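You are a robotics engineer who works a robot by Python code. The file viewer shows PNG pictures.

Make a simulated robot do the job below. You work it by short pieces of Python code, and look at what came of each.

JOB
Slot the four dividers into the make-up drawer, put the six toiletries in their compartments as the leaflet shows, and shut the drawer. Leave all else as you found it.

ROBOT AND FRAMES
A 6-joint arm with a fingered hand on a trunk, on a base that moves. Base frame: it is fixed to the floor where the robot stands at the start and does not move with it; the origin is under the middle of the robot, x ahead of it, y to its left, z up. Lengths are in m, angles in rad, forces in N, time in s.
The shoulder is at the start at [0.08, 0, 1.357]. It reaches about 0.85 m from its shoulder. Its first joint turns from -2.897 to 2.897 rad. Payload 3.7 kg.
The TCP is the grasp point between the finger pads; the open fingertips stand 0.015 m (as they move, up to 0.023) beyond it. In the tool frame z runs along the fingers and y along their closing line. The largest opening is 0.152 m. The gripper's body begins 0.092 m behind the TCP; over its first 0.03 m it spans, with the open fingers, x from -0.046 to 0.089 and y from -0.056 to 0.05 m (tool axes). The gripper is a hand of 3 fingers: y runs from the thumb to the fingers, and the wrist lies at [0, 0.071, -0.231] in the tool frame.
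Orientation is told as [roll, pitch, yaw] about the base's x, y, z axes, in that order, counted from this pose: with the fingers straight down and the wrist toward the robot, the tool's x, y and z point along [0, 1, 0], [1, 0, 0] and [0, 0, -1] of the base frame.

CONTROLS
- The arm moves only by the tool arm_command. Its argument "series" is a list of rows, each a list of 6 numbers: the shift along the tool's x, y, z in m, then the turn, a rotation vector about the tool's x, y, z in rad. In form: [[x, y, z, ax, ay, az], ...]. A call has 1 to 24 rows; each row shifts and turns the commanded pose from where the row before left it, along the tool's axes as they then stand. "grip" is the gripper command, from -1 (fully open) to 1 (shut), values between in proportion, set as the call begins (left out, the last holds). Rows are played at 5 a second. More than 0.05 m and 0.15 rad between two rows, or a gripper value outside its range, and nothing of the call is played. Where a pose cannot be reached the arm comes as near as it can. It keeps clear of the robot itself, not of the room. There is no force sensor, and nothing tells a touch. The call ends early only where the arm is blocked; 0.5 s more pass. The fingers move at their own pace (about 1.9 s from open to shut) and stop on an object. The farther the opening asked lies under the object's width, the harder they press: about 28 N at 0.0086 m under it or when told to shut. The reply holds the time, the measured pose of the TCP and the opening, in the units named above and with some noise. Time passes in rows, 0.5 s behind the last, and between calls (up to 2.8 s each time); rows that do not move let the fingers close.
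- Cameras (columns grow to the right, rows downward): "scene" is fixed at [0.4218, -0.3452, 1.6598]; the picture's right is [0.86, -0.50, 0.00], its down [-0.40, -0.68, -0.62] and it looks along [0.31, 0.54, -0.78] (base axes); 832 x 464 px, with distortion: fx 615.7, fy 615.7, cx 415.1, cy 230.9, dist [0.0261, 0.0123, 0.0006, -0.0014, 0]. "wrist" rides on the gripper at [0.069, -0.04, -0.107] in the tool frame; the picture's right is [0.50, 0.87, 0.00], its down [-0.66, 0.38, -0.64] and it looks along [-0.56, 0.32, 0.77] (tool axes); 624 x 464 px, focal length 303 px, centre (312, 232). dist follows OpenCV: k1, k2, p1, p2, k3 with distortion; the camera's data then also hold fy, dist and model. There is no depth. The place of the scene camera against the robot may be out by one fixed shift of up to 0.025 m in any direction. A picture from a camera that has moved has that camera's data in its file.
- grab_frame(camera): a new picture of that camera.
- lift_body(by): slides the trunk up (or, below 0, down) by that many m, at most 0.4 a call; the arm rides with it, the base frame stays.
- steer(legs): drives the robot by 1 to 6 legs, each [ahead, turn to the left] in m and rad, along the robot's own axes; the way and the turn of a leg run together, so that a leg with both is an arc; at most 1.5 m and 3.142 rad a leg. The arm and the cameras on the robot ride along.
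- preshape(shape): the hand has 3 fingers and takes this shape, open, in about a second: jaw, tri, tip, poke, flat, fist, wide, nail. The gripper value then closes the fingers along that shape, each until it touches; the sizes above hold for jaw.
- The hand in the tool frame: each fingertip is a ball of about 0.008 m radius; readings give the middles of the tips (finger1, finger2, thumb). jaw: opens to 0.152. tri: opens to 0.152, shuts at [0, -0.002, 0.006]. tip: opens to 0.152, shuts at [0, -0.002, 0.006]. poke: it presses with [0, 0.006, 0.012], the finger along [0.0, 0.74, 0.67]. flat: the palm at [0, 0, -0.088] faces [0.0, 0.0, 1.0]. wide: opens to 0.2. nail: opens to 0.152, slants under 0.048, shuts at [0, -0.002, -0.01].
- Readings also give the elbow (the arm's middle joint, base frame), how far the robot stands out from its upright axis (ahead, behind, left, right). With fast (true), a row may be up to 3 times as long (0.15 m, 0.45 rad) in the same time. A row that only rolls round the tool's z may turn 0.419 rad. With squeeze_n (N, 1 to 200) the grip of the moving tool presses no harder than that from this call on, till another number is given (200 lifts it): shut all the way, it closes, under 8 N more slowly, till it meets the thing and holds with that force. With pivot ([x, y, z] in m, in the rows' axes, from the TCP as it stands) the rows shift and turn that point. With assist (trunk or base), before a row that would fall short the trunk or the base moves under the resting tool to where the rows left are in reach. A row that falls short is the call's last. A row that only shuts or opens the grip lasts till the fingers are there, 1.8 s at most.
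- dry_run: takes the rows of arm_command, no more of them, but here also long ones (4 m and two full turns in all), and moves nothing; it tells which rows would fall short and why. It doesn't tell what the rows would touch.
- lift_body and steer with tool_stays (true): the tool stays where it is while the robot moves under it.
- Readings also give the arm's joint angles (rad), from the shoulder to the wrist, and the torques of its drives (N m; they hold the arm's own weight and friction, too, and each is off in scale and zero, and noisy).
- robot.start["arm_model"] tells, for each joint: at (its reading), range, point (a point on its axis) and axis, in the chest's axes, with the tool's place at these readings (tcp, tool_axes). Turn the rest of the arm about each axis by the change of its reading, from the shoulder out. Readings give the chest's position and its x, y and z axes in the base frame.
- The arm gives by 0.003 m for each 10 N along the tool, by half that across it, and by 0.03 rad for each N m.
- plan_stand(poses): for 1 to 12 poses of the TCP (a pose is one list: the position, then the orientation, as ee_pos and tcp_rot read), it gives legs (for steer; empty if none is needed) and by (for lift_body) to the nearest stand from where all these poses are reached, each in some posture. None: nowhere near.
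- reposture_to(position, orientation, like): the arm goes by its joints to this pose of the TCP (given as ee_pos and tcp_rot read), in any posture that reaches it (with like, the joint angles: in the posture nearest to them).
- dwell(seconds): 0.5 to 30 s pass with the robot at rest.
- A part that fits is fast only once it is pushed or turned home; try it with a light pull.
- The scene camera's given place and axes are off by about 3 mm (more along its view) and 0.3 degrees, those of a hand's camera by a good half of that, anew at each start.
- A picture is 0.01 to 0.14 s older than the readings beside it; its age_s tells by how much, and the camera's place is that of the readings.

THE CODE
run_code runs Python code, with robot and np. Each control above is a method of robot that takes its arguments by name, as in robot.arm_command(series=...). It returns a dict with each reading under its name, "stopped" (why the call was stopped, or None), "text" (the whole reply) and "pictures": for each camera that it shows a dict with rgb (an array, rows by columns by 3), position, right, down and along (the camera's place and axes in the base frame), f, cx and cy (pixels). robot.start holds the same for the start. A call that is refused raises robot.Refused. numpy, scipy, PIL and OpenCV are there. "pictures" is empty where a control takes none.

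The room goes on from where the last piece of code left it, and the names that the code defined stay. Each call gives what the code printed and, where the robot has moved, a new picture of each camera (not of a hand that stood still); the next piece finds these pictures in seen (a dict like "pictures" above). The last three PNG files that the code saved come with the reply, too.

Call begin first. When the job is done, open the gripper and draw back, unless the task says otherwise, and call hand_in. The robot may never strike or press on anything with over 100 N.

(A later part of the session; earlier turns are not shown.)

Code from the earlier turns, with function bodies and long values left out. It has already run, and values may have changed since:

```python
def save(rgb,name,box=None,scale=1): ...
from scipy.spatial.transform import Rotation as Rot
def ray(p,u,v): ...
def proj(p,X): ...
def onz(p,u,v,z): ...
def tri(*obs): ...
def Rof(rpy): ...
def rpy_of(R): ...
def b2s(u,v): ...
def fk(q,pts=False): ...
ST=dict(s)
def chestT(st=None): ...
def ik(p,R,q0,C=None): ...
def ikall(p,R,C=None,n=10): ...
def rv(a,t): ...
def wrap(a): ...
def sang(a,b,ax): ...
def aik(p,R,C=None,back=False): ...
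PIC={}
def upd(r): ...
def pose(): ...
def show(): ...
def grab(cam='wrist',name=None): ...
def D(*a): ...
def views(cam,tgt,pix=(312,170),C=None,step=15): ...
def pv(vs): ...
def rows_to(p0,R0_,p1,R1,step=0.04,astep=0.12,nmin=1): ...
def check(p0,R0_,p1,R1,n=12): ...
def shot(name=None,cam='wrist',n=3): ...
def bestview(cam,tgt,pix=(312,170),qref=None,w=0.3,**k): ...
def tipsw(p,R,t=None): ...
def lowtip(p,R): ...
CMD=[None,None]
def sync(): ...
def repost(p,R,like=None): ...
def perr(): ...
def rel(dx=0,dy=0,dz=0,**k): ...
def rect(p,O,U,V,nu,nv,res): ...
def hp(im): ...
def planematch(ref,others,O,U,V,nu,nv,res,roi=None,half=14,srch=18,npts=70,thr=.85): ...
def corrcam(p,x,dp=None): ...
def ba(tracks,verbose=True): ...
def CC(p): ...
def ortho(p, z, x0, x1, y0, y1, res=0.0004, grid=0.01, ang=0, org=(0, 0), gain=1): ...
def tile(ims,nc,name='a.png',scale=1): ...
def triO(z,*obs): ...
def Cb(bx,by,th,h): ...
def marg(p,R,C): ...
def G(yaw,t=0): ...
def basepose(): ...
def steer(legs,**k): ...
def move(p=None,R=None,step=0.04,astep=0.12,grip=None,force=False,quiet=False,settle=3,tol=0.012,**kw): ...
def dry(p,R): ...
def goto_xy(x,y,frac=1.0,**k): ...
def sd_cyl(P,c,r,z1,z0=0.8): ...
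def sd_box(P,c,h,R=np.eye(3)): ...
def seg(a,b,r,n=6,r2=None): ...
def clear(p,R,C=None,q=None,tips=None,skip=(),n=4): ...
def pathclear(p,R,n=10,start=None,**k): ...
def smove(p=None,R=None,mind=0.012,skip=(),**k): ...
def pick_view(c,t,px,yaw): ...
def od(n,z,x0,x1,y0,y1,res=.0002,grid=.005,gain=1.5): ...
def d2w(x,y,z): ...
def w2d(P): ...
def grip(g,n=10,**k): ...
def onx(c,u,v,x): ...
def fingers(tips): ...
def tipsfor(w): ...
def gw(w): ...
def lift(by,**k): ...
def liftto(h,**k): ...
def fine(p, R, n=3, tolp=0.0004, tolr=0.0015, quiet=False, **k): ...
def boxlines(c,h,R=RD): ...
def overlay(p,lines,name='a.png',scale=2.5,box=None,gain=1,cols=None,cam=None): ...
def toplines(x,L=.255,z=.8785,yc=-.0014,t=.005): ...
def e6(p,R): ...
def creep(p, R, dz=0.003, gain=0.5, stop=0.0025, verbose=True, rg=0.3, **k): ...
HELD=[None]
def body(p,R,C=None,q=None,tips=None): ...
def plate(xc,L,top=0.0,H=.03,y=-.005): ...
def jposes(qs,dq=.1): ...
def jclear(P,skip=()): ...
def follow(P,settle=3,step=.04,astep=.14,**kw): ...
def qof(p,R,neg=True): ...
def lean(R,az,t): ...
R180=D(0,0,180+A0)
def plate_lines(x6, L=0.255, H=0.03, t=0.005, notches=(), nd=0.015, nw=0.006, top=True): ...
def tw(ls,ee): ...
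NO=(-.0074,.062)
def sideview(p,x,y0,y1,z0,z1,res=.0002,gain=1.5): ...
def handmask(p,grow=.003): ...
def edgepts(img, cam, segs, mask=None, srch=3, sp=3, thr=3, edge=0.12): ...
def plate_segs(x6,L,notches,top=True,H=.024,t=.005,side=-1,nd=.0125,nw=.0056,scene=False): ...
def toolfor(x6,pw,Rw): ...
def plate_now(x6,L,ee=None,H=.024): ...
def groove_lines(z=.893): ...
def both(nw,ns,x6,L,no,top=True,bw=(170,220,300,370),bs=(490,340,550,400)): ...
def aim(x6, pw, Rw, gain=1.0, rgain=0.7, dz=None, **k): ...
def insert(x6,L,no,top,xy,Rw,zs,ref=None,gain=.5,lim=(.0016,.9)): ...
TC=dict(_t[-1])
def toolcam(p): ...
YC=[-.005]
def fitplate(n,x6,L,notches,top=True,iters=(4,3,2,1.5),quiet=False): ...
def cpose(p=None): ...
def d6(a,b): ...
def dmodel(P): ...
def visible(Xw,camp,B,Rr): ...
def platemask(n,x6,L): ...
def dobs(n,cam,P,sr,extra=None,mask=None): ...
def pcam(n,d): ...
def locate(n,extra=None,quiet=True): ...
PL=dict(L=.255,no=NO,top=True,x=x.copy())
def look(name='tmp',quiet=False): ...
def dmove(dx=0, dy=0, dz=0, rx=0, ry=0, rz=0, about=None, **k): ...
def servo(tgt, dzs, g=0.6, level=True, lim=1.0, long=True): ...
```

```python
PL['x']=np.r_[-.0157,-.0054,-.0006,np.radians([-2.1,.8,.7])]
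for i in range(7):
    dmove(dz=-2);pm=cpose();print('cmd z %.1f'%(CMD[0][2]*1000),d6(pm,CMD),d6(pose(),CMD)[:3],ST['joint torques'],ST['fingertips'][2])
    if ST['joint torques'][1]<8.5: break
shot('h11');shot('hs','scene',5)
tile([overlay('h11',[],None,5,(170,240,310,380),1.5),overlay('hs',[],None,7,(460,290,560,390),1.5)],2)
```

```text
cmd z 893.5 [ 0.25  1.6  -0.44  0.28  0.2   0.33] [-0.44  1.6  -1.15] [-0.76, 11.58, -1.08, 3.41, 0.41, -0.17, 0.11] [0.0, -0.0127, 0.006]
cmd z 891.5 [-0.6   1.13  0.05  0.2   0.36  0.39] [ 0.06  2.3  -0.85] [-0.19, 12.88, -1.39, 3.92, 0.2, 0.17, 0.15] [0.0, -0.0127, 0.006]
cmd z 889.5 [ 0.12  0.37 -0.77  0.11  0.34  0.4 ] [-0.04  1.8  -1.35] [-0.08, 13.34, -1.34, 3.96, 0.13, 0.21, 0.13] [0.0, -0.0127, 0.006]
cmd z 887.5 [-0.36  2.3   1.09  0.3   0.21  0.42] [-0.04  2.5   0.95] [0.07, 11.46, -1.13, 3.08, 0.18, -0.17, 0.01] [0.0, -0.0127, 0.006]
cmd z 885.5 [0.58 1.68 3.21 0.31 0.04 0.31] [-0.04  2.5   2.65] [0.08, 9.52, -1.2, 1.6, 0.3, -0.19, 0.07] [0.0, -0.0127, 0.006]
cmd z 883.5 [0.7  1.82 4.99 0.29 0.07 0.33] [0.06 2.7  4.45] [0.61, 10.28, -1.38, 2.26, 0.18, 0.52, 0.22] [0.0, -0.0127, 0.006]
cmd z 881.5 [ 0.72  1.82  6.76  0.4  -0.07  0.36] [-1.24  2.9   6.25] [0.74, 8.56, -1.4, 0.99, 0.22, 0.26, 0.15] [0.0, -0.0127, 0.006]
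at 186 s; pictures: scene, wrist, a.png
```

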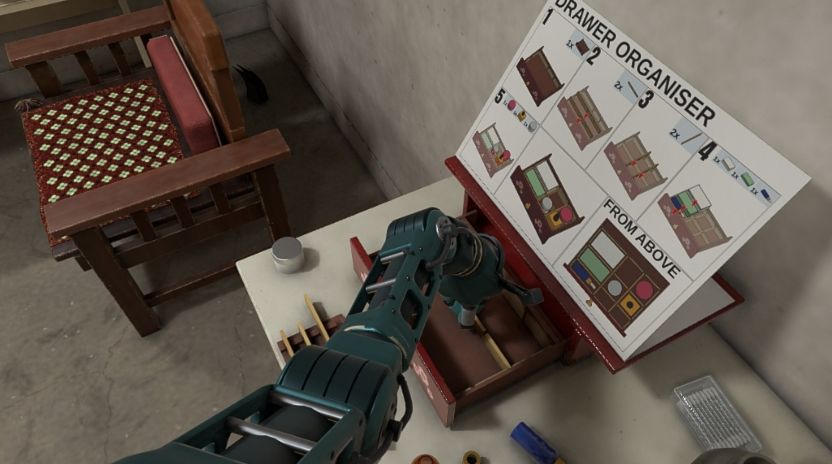

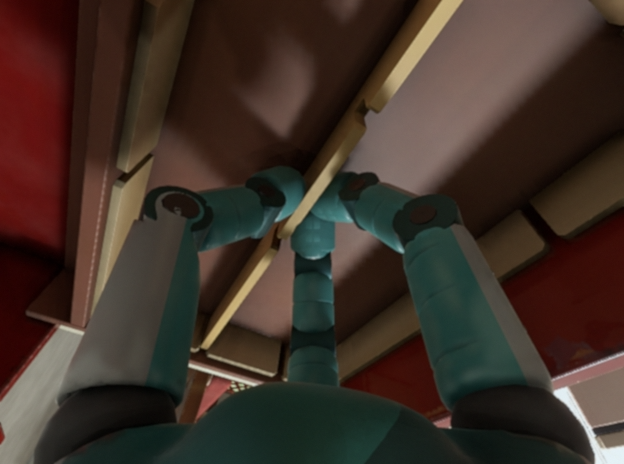

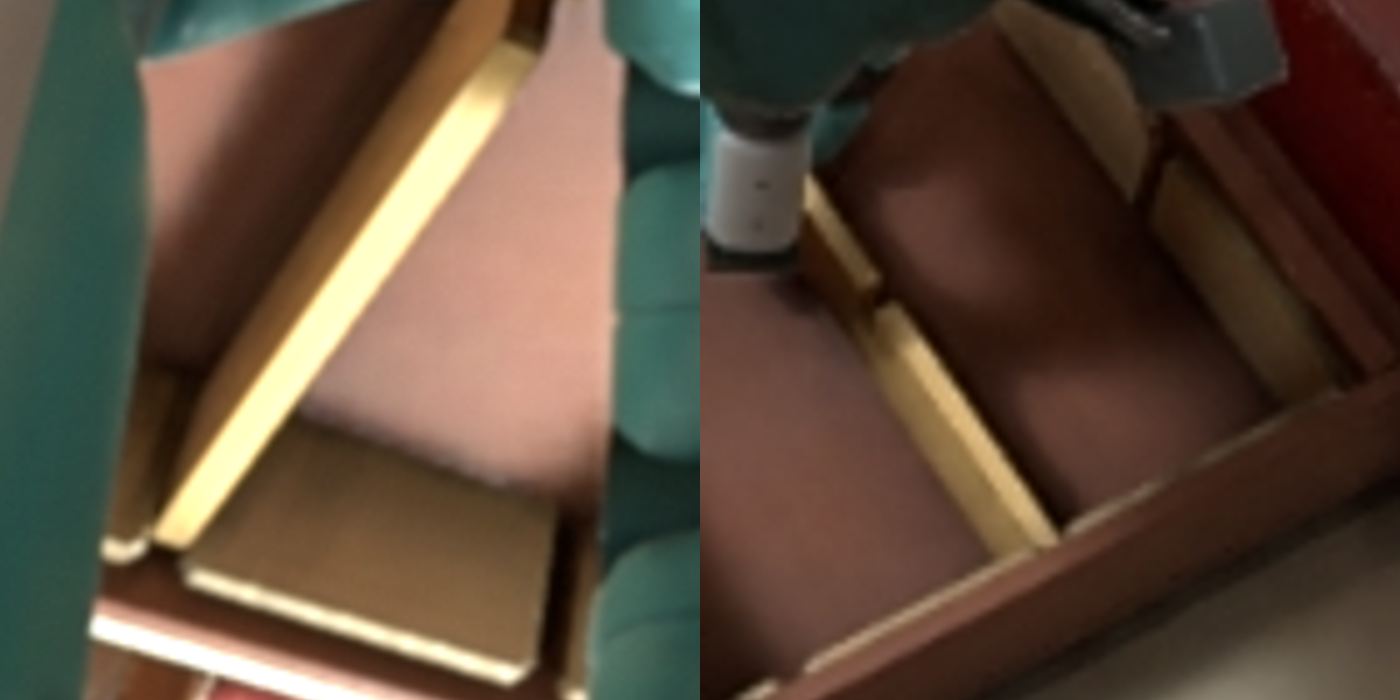

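```python
dmove(dz=6)
grip(gw(.024),6)
dmove(dz=30,step=.006)
HELD[0]=None
smove(d2w(-.03,-.0,1.0),R180,skip=['drawer'])
shot('i1');shot('is','scene',5)
Sx=toplines(.0117,z=.8895)
overlay('is',Sx,'a.png',6,(400,230,580,400),1.3);overlay('i1',Sx,'b.png',2,None,1.2)
```

```text
w 0.0255 [[0.0163, 0.0098, 0.0049], [-0.0164, 0.0097, 0.0064], [-0.0002, -0.0214, 0.006]]
clear [(0.028, 'fing', 'case'), (0.039, 'fing', 'leaflet')]
err mm [-2.2  2.5  0.7] deg [ 0.34 -0.01  0.15] t 192.8 ee [0.6918, 0.0425, 1.0007] rpy deg [ -0.34   0.   178.25] w 0.0255 q [-0.197, 0.503, 0.0, 1.349, -0.518, -1.377, -2.297] chest [0.2505, -0.3418, 1.4726] base [0.247, -0.3428, 0.642]
at 193 s; pictures: scene, wrist, a.png, b.png
```

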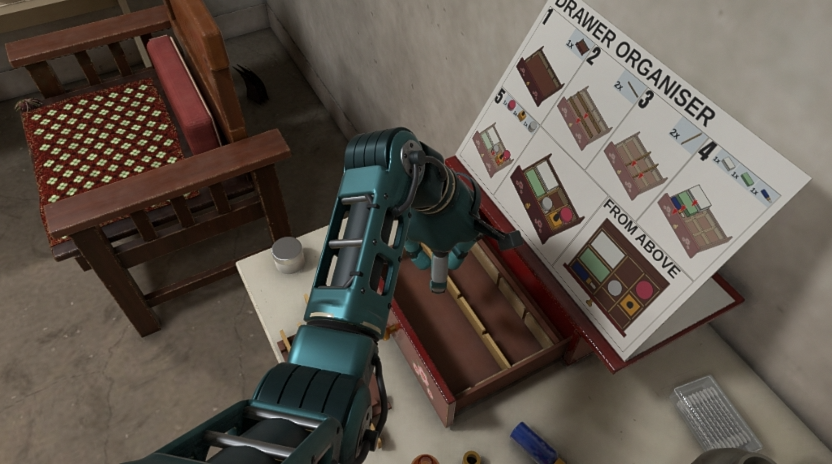

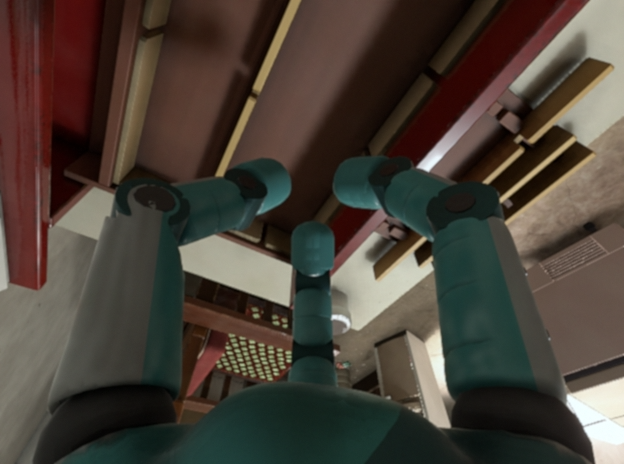

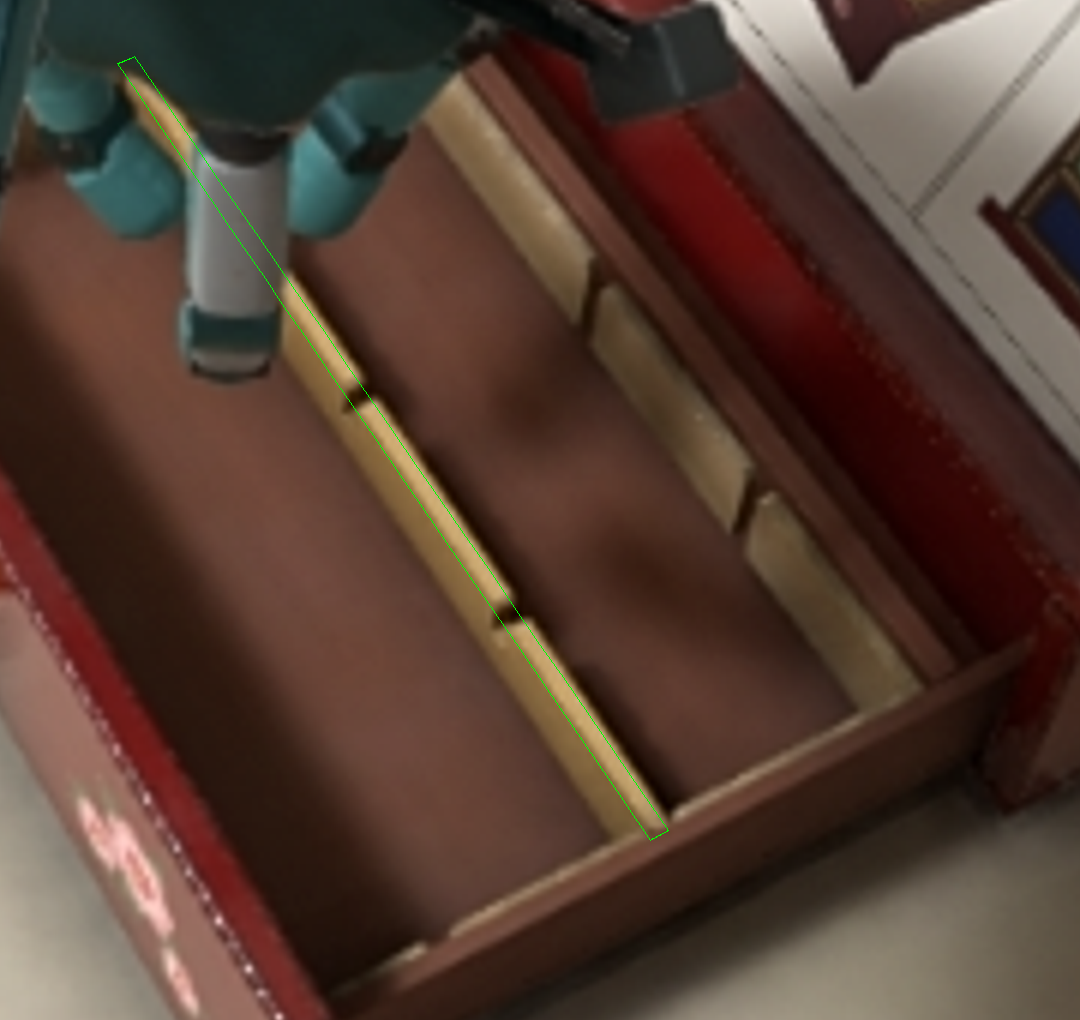

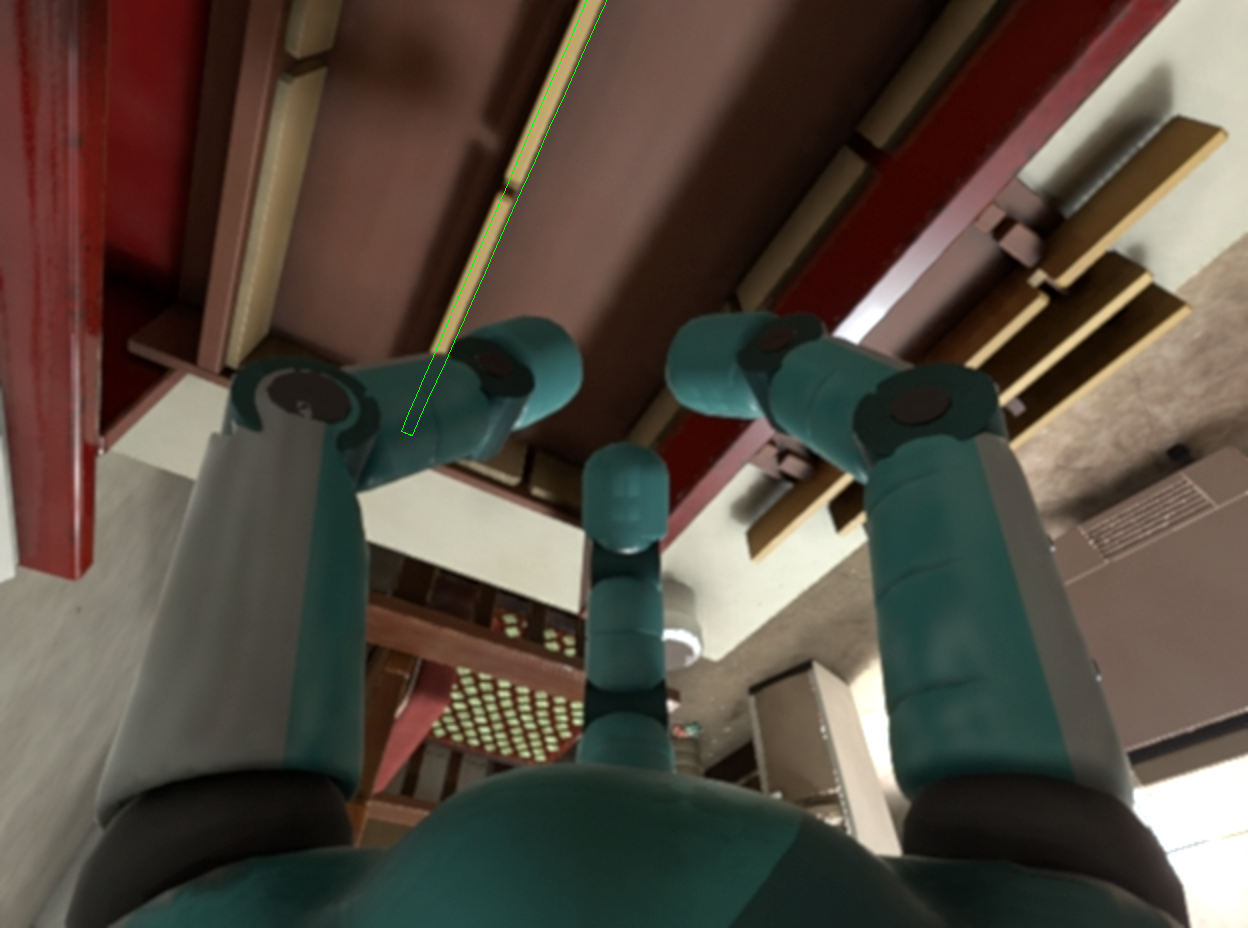

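```python
grip(gw(.021),4)
smove(d2w(-.195,-.012,1.0),R180,quiet=True)
smove(d2w(-.195,-.012,.902),R180,step=.02,settle=5,mind=.005)
shot('j0');PIC['j0']['ee']=cpose(PIC['j0'])
print(d6(PIC['j0']['ee'],CMD))
save(od('j0',.878,-.26,-.15,-.135,.14,gain=1.2),'a.png')
```

```text
w 0.0207 [[0.0166, 0.0092, 0.0063], [-0.0159, 0.009, 0.0062], [-0.0005, -0.0189, 0.006]]
clear [(0.009, 'fing', 'rack'), (0.023, 'fing', 'knob')]
err mm [-1.4  1.   0.3] deg [0.29 0.05 0.15] t 197.9 ee [0.5273, 0.0345, 0.9023] rpy deg [ -0.29  -0.06 178.25] w 0.0208 q [-0.525, 0.178, 0.0, 1.485, -0.648, -1.401, -1.922] chest [0.2506, -0.3416, 1.4726] base [0.247, -0.3428, 0.642]
[-1.25 -1.06  1.06  0.19  0.01  0.25]
at 198 s; pictures: scene, wrist, a.png
```

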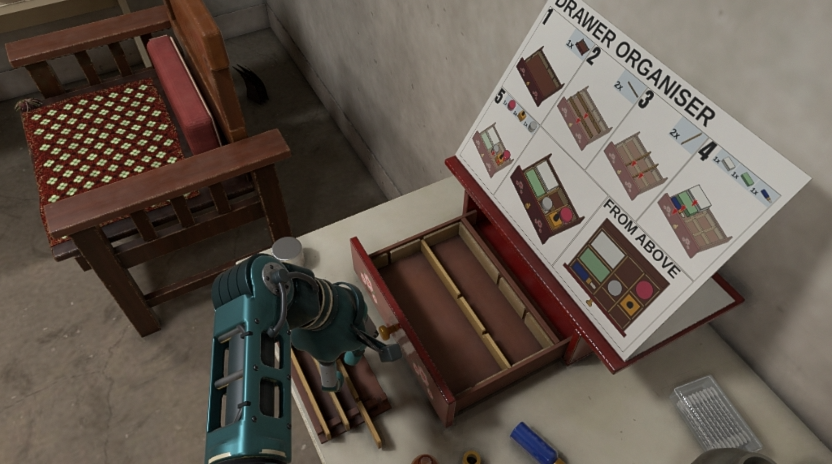

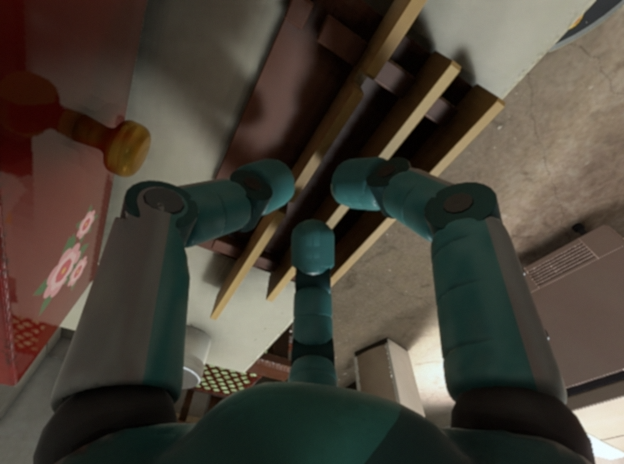

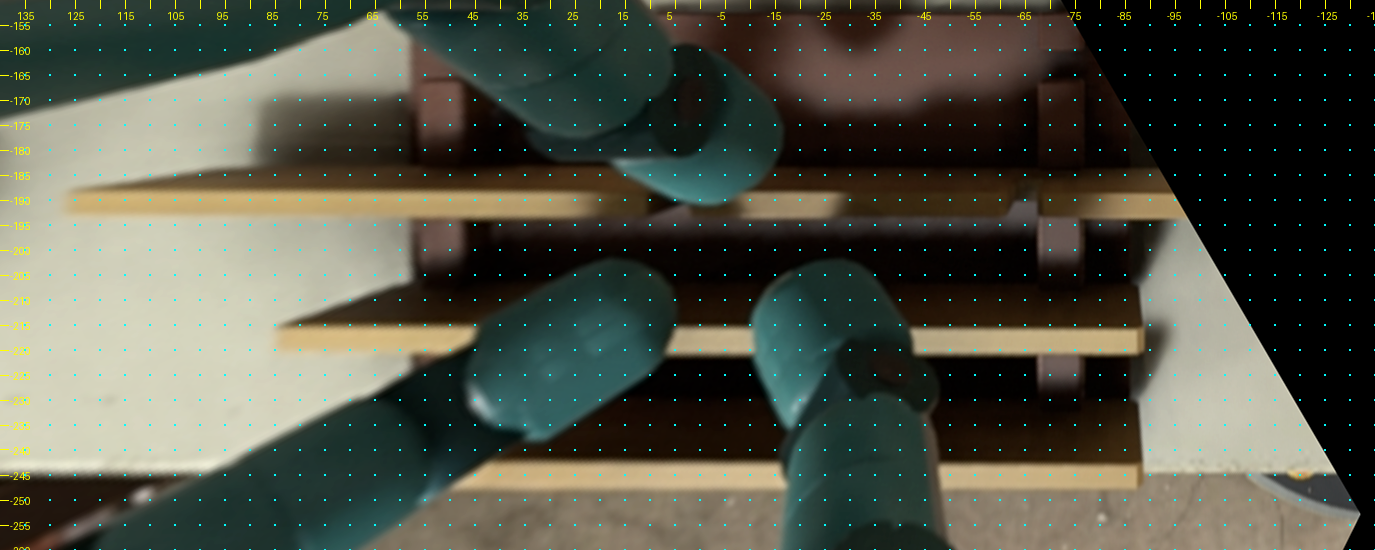

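```python
dmove(dx=1.8,dz=-8,rz=-.15);dmove(dz=-15.5,step=.003);print(w2d(cpose()[0]),w2d(pose()[0]),ST['joint torques'])
shot('j1')
grip(gw(.015),4);dmove(dx=-1.2)
grip(1,8,squeeze_n=20);shot('j2')
dmove(dz=8);dmove(dz=40,step=.006)
shot('j3');tile([PIC[n]['rgb'] for n in['j1','j2','j3']],2)
tp=np.array(ST['fingertips']);print(tp)
x=fitplate('j3',np.array([-.0115,-.005,0,0,0,0.]),.255,NO,iters=(6,4,3,2,1.5))
overlay('j3',plate_lines(x,H=.024,notches=NO,nd=.0125,nw=.0056),'b.png',3,(170,0,490,370),1.2,cam=TC)
```

```text
[-0.1922 -0.0131  0.8793] [-0.1946 -0.0111  0.8783] [1.01, 9.43, -1.08, 4.76, -0.38, 0.24, 0.06]
w 0.0159 [[0.0108, 0.006, 0.0036], [-0.01, 0.0064, 0.0037], [0.0003, -0.0133, 0.0049]]
w 0.0105 [[0.0059, 0.004, 0.0024], [-0.0062, 0.0033, 0.003], [0.0002, -0.0114, 0.0044]]
[[ 0.0063  0.004   0.0033]
 [-0.0062  0.0033  0.003 ]
 [ 0.0002 -0.0114  0.0044]]
plate mm [-10.45  -3.48   6.76] deg [-0.62  2.92 -0.2 ] n 281 mad px 0.06
at 212 s; pictures: scene, wrist, a.png, b.png
```

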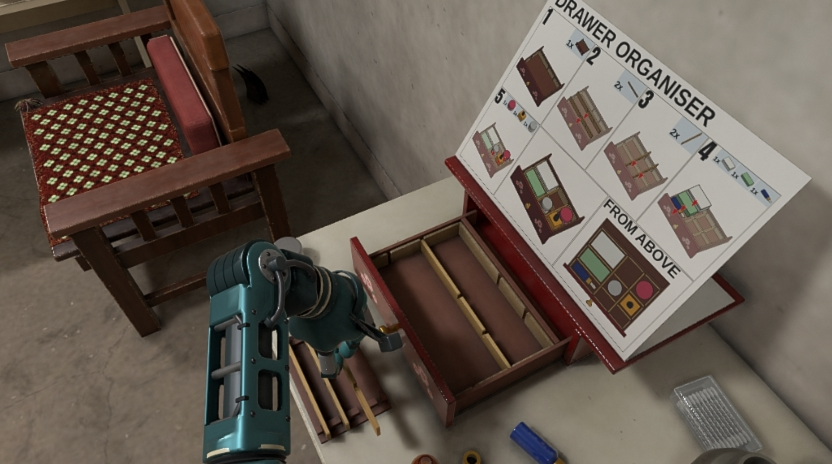

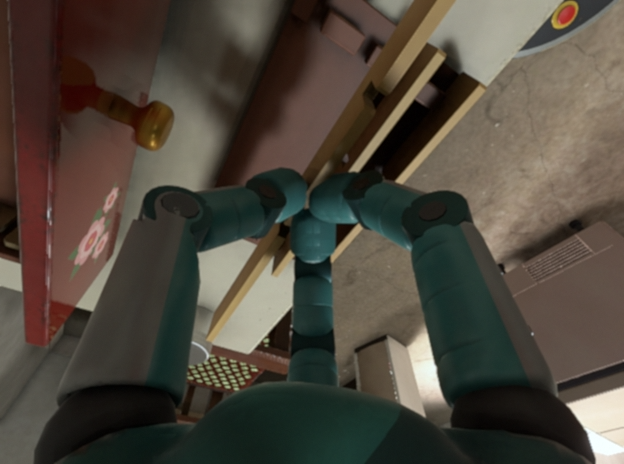

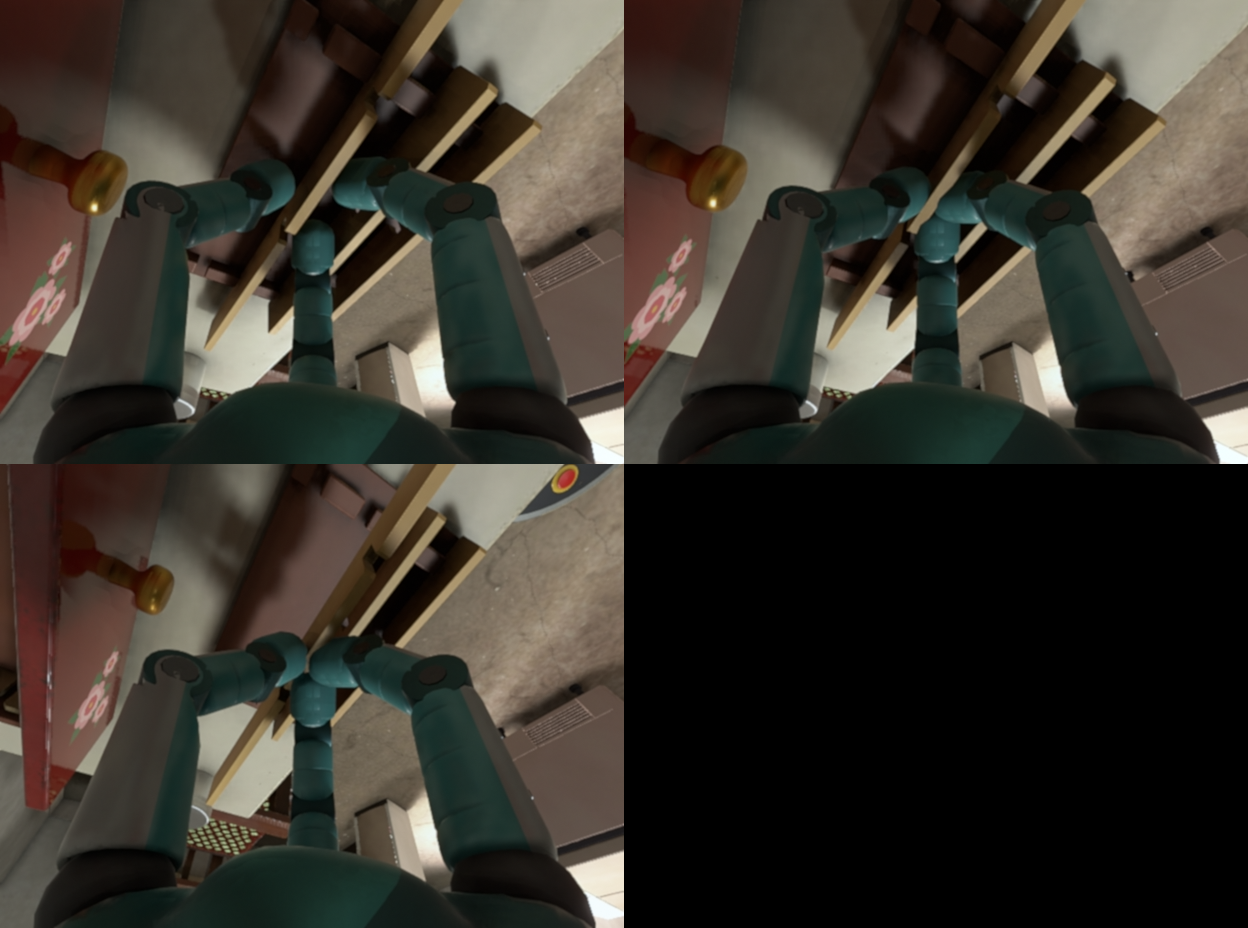

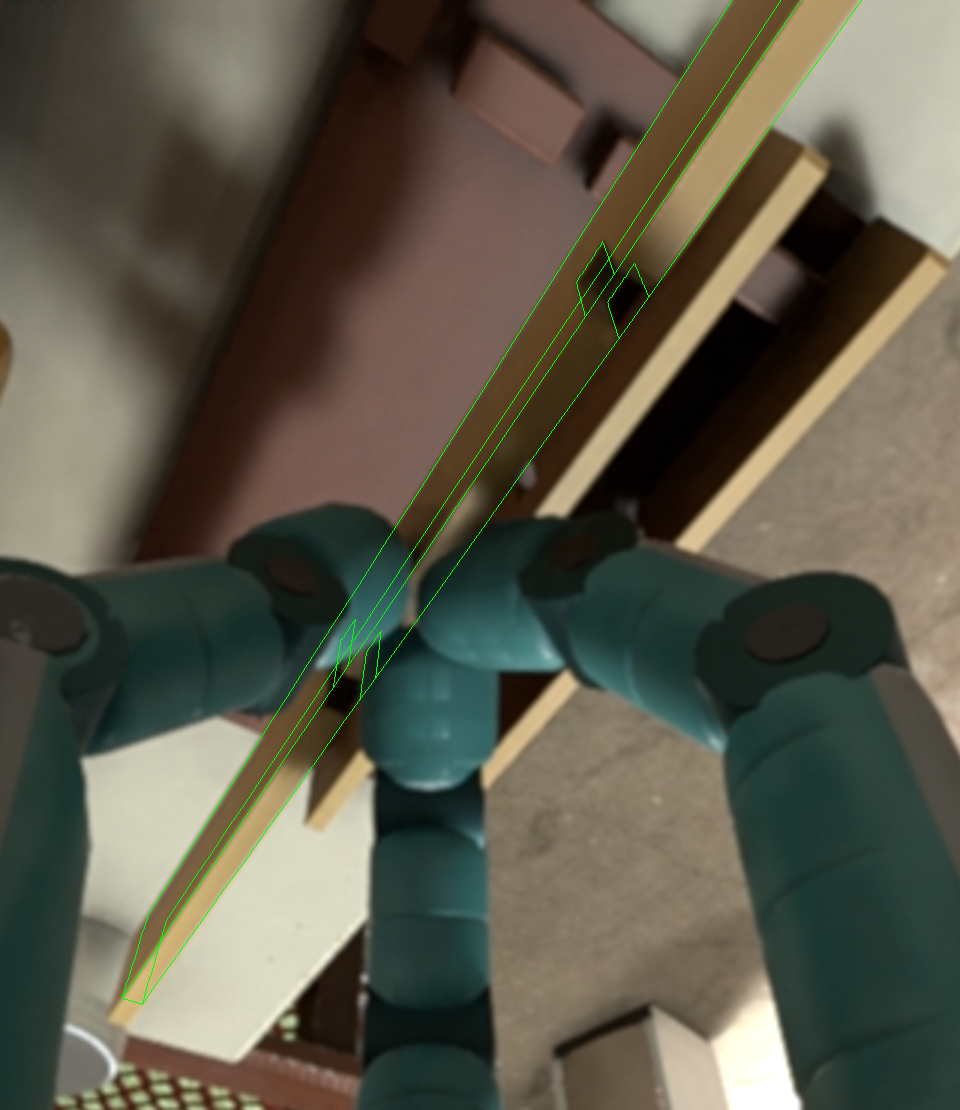

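```python
YC[0]=(tp[2,1]+tp[:2,1].mean())/2;print(YC)
for n in['j2','j3']:
  for z0 in(-.002,.001,.003):
    x=fitplate(n,np.array([-.0115,-.0038,z0,0,0,0.]),.255,NO,iters=(2.5,2,2,1.5))
x=fitplate('j3',np.array([-.0115,-.0038,.001,0,0,0.]),.255,NO,iters=(2.5,2,2,1.5))
overlay('j3',plate_lines(x,H=.024,notches=NO,nd=.0125,nw=.0056),'b.png',3,(170,0,490,370),1.5,cam=TC)
tile([overlay(n,[],None,6,(240,140,370,270),1.8) for n in['h5','j3']],2)
upd(robot.dwell(seconds=2));print(ST['fingertips'],ST['gripper_width'])
```

```text
[np.float64(-0.003875)]
plate mm [-10.81  -4.74  -1.35] deg [-1.11  1.73  0.14] n 281 mad px 0.11
plate mm [-10.05  -4.72  -1.32] deg [-1.1   1.69  0.15] n 285 mad px 0.11
plate mm [-10.05  -4.72  -1.32] deg [-1.1   1.7   0.15] n 284 mad px 0.11
plate mm [-12.04   0.7    9.94] deg [ 5.43  1.71 -1.  ] n 102 mad px 0.43
plate mm [-10.47  -3.43   6.94] deg [-0.61  2.94 -0.2 ] n 280 mad px 0.06
plate mm [-10.46  -3.43   6.96] deg [-0.6   2.97 -0.21] n 281 mad px 0.06
plate mm [-10.47  -3.43   6.94] deg [-0.61  2.94 -0.2 ] n 280 mad px 0.06
[[0.0063, 0.004, 0.0033], [-0.0062, 0.0033, 0.003], [0.0002, -0.0114, 0.0044]] 0.011
at 214 s; pictures: scene, wrist, b.png, a.png
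```

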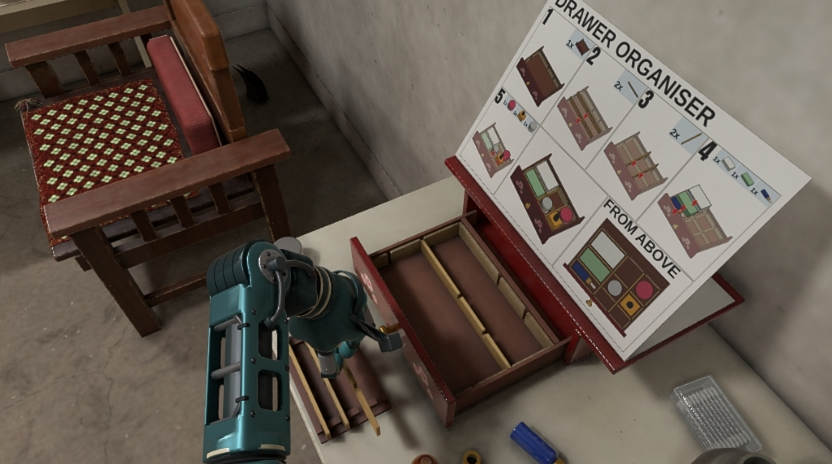

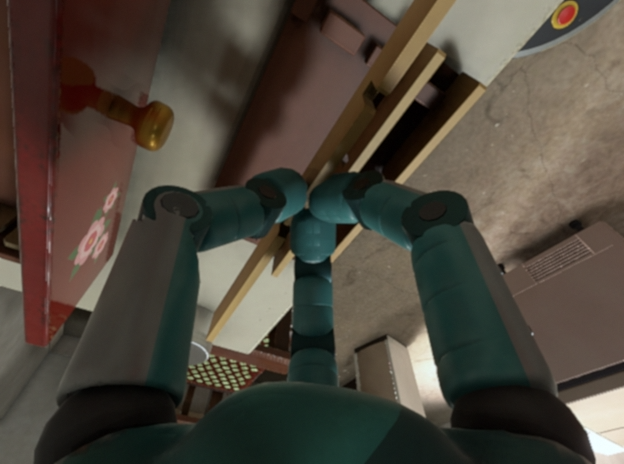

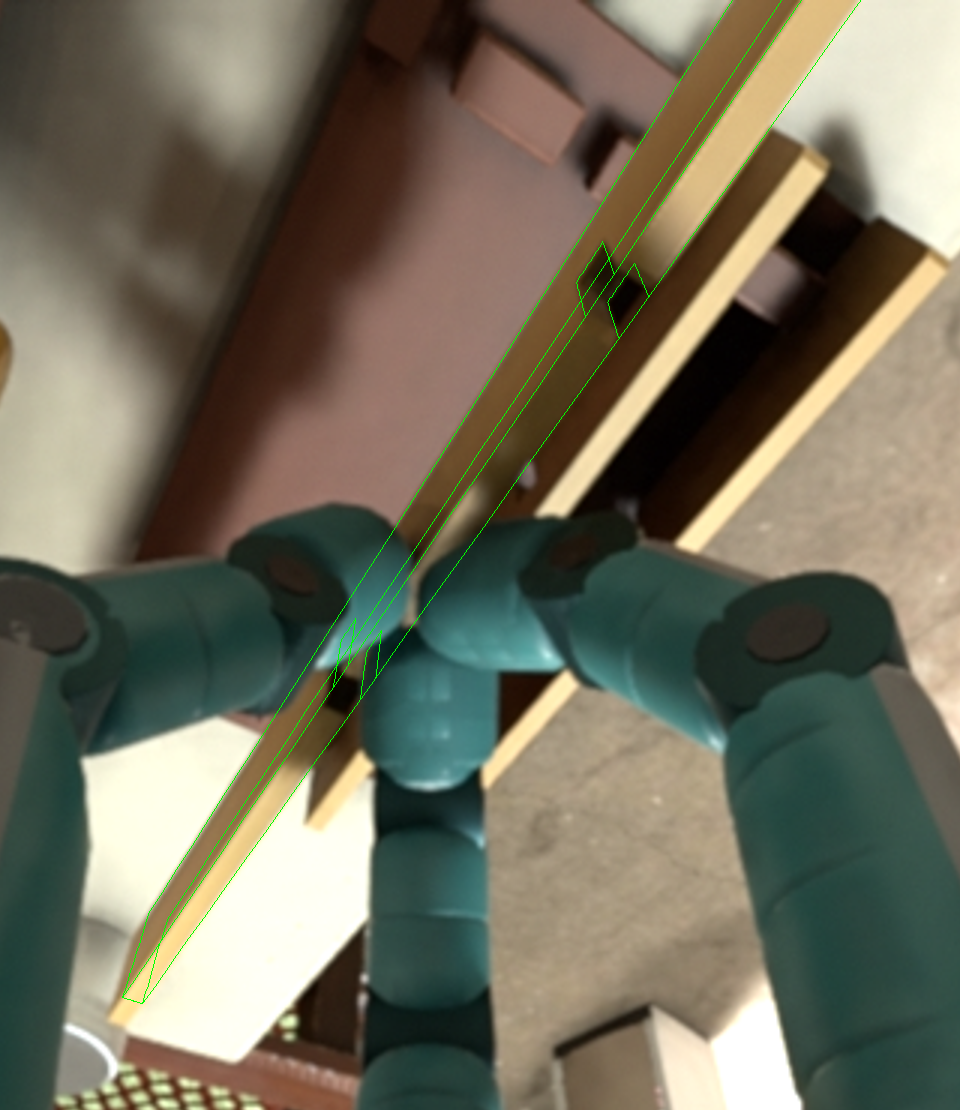

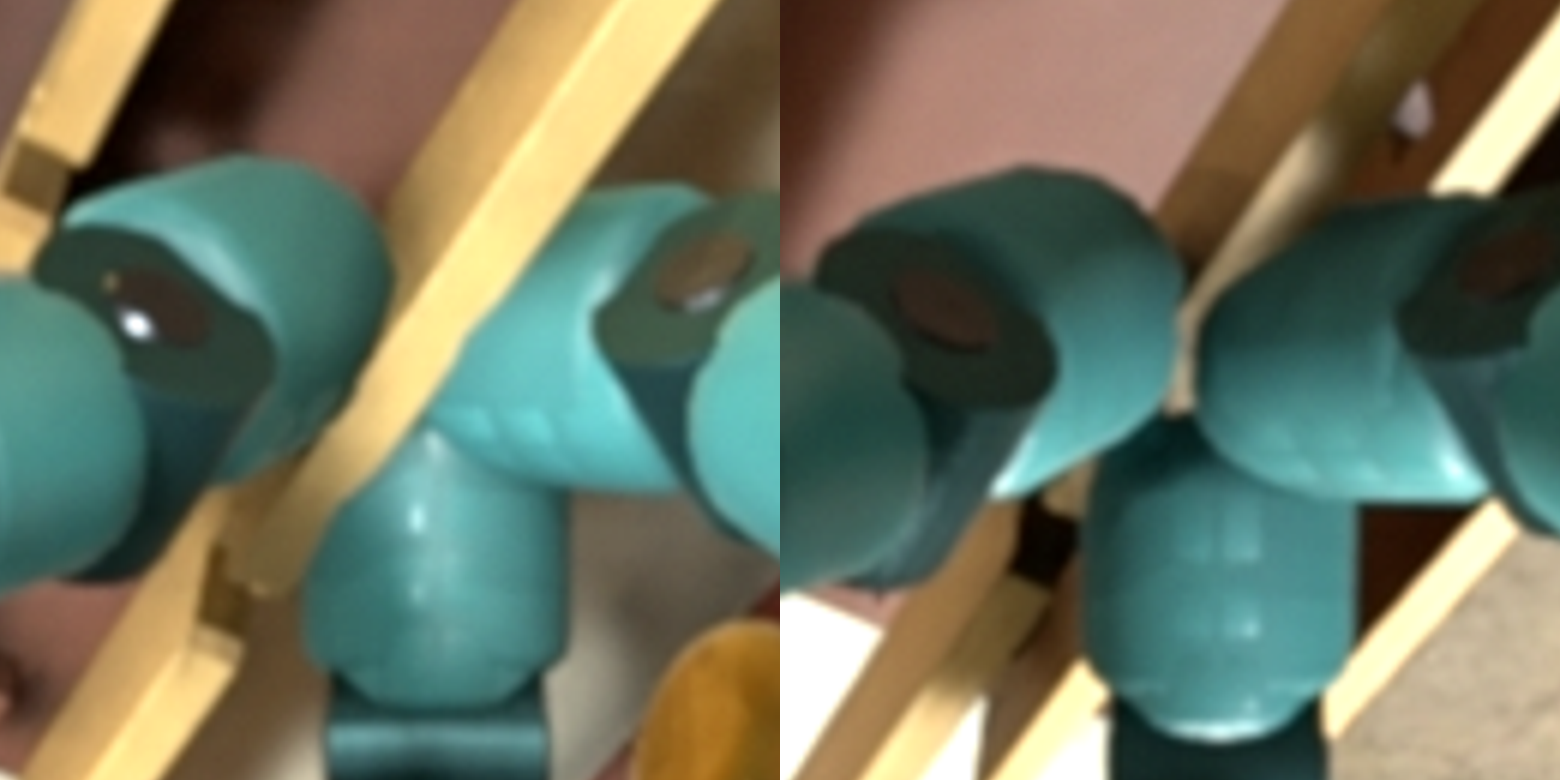

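```python
shot('j4');print(np.abs(PIC['j4']['rgb'].astype(int)-PIC['j3']['rgb'])[:370,190:460].mean())
for z0,pi in[(.005,1),(.005,0),(.004,0.5)]:
    x=fitplate('j4',np.r_[-.0105,-.0038,z0,np.radians([-.6,pi,0])],.255,NO,iters=(2.5,2,2,1.5))
    print(proj(TC,x[:3]+Rot.from_rotvec(x[3:]).as_matrix()@[-.1275,0,0]))
overlay('j4',plate_lines(x,H=.024,notches=NO,nd=.0125,nw=.0056),'b.png',3,(170,0,490,370),1.5,cam=TC)
plate_now(x,.255,cpose())
```

```text
2.3910276943610276
plate mm [-10.5   -3.36   7.05] deg [-0.43  2.93 -0.2 ] n 279 mad px 0.05
[[213.7991 332.9837]]
plate mm [-10.5   -3.36   7.05] deg [-0.43  2.93 -0.2 ] n 279 mad px 0.05
[[213.798  332.9856]]
plate mm [-10.48  -3.72   5.89] deg [-0.57  2.16  0.03] n 279 mad px 0.12
[[211.5984 336.2597]]
  bottom ends [-190.9  124.4  891.6] [-189.9 -130.5  900.2] top mid [-190.1   -2.2  919.9]
at 214 s; pictures: b.png
```

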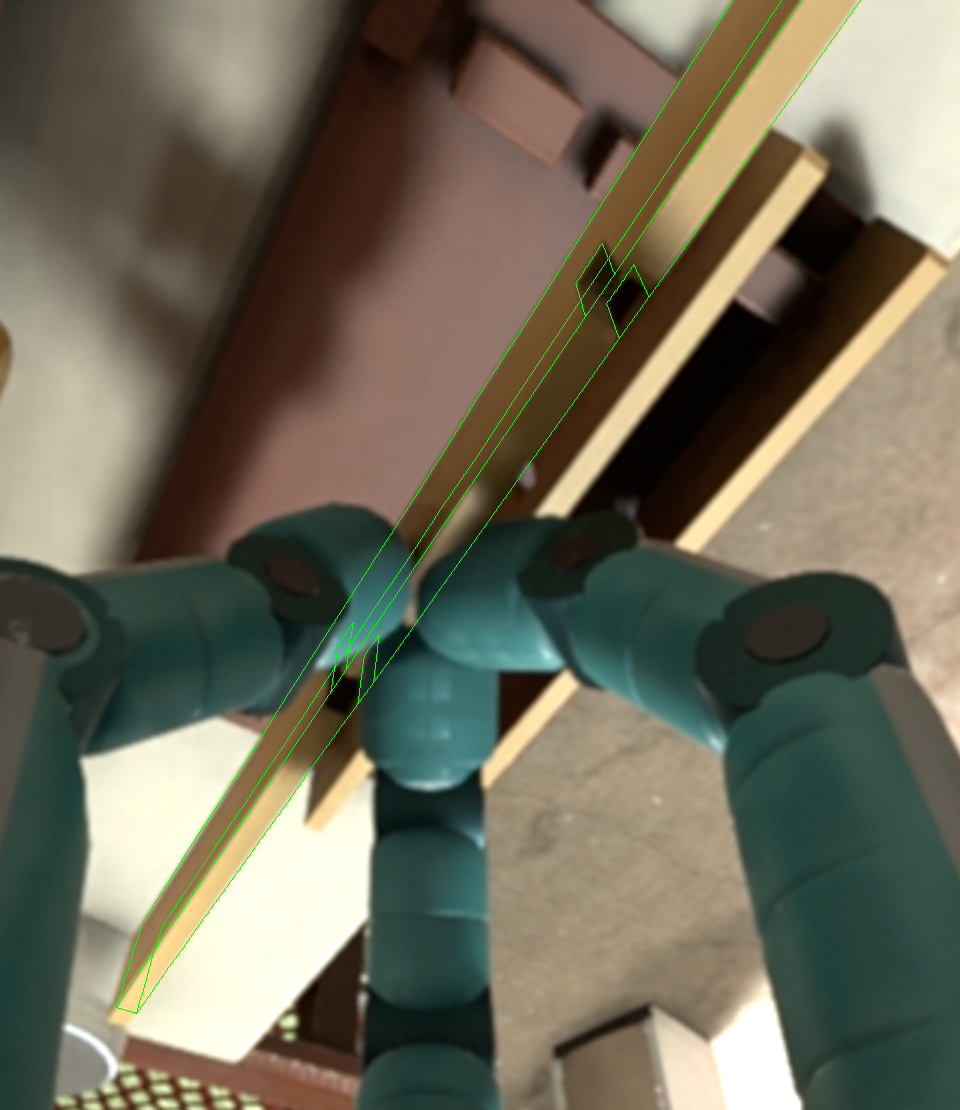

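```python
dmove(dx=.5,dz=-30,step=.004);shot('k0');print(ST['joint torques'])
ims=[PIC['k0']['rgb']]
for i in range(3):
    dmove(dz=-4);ims.append(shot('k1')['rgb']);print(ST['joint torques'],ST['fingertips'],d6(cpose(),CMD))
tile([a[:370,170:560] for a in ims],2,scale=1.8)
```

```text
[1.04, 9.92, -1.16, 5.04, -0.38, 0.33, 0.02]
[1.11, 9.65, -1.19, 5.04, -0.41, 0.3, 0.07] [[0.0063, 0.004, 0.0033], [-0.0062, 0.0033, 0.003], [0.0002, -0.0114, 0.0044]] [ 0.08  0.06 -0.83  0.23  0.1   0.35]
[1.08, 9.87, -1.11, 4.9, -0.41, 0.33, 0.07] [[0.0063, 0.004, 0.0033], [-0.0062, 0.0033, 0.003], [0.0002, -0.0114, 0.0044]] [ 0.78  1.06 -1.18  0.24  0.01  0.39]
[0.87, 9.76, -1.3, 4.89, -0.41, 0.31, 0.05] [[0.0063, 0.004, 0.0033], [-0.0062, 0.0033, 0.003], [0.0002, -0.0114, 0.0044]] [-0.92  0.15  0.89  0.26  0.09  0.45]
at 223 s; pictures: scene, wrist, a.png
```

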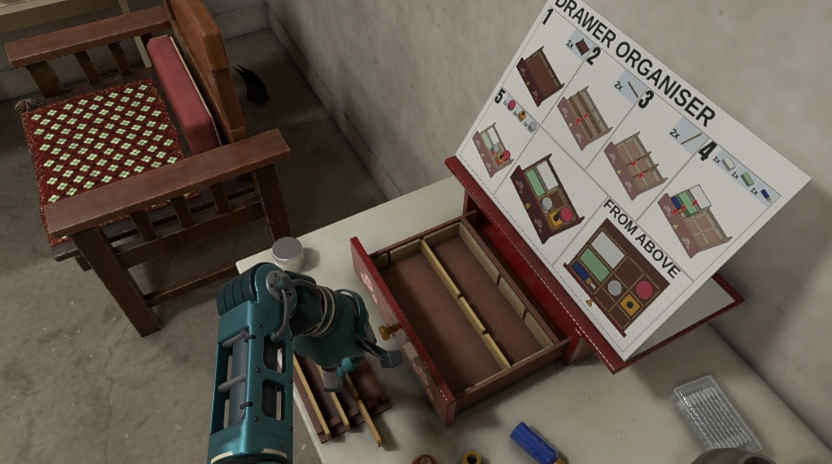

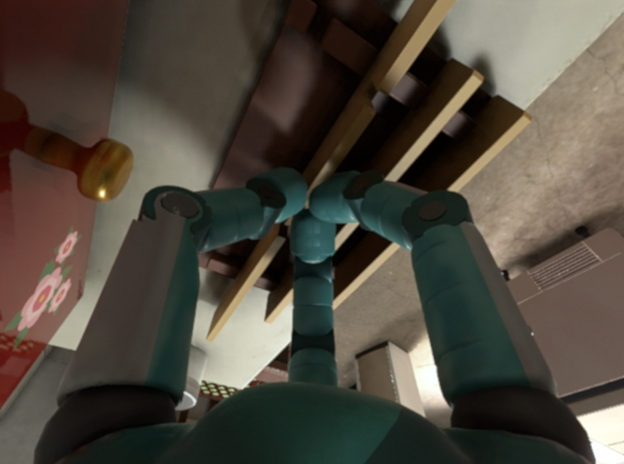

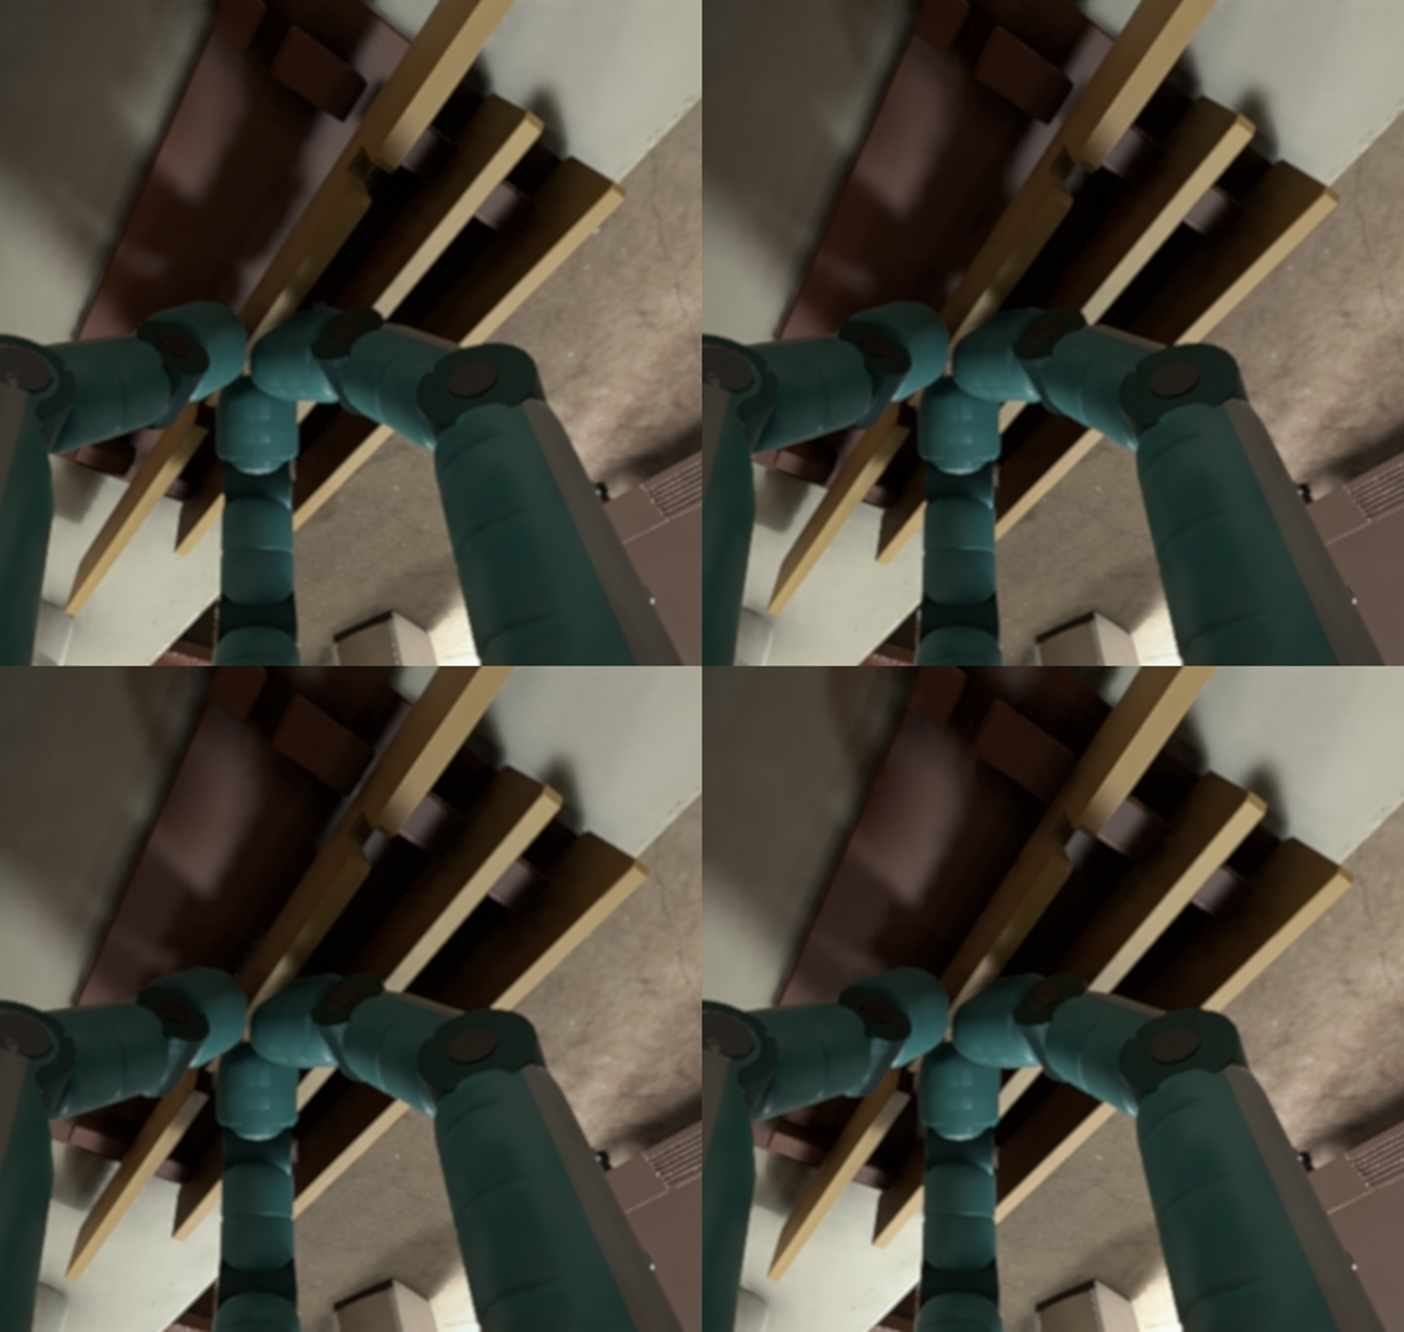

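```python
dmove(dz=-2);print(ST['joint torques'],w2d(CMD[0]))
grip(gw(.021),6)
dmove(dx=1.0,dz=-6.5);print(ST['joint torques'],w2d(CMD[0]),ST['fingertips'],d6(cpose(),CMD))
shot('k2');save(PIC['k2']['rgb'][:370,170:560],'a.png',None,3)
```

```text
[0.56, 9.49, -1.21, 4.72, -0.23, 0.3, 0.04] [-0.1939 -0.012   0.8825]
w 0.0213 [[0.0166, 0.0095, 0.0058], [-0.0161, 0.0086, 0.006], [-0.0008, -0.018, 0.0063]]
[1.15, 9.54, -1.28, 4.9, -0.37, 0.29, 0.04] [-0.1929 -0.012   0.876 ] [[0.0166, 0.0095, 0.0058], [-0.0161, 0.0086, 0.006], [-0.0008, -0.018, 0.0063]] [ 0.11  0.3   0.65  0.19 -0.    0.39]
at 228 s; pictures: scene, wrist, a.png
```

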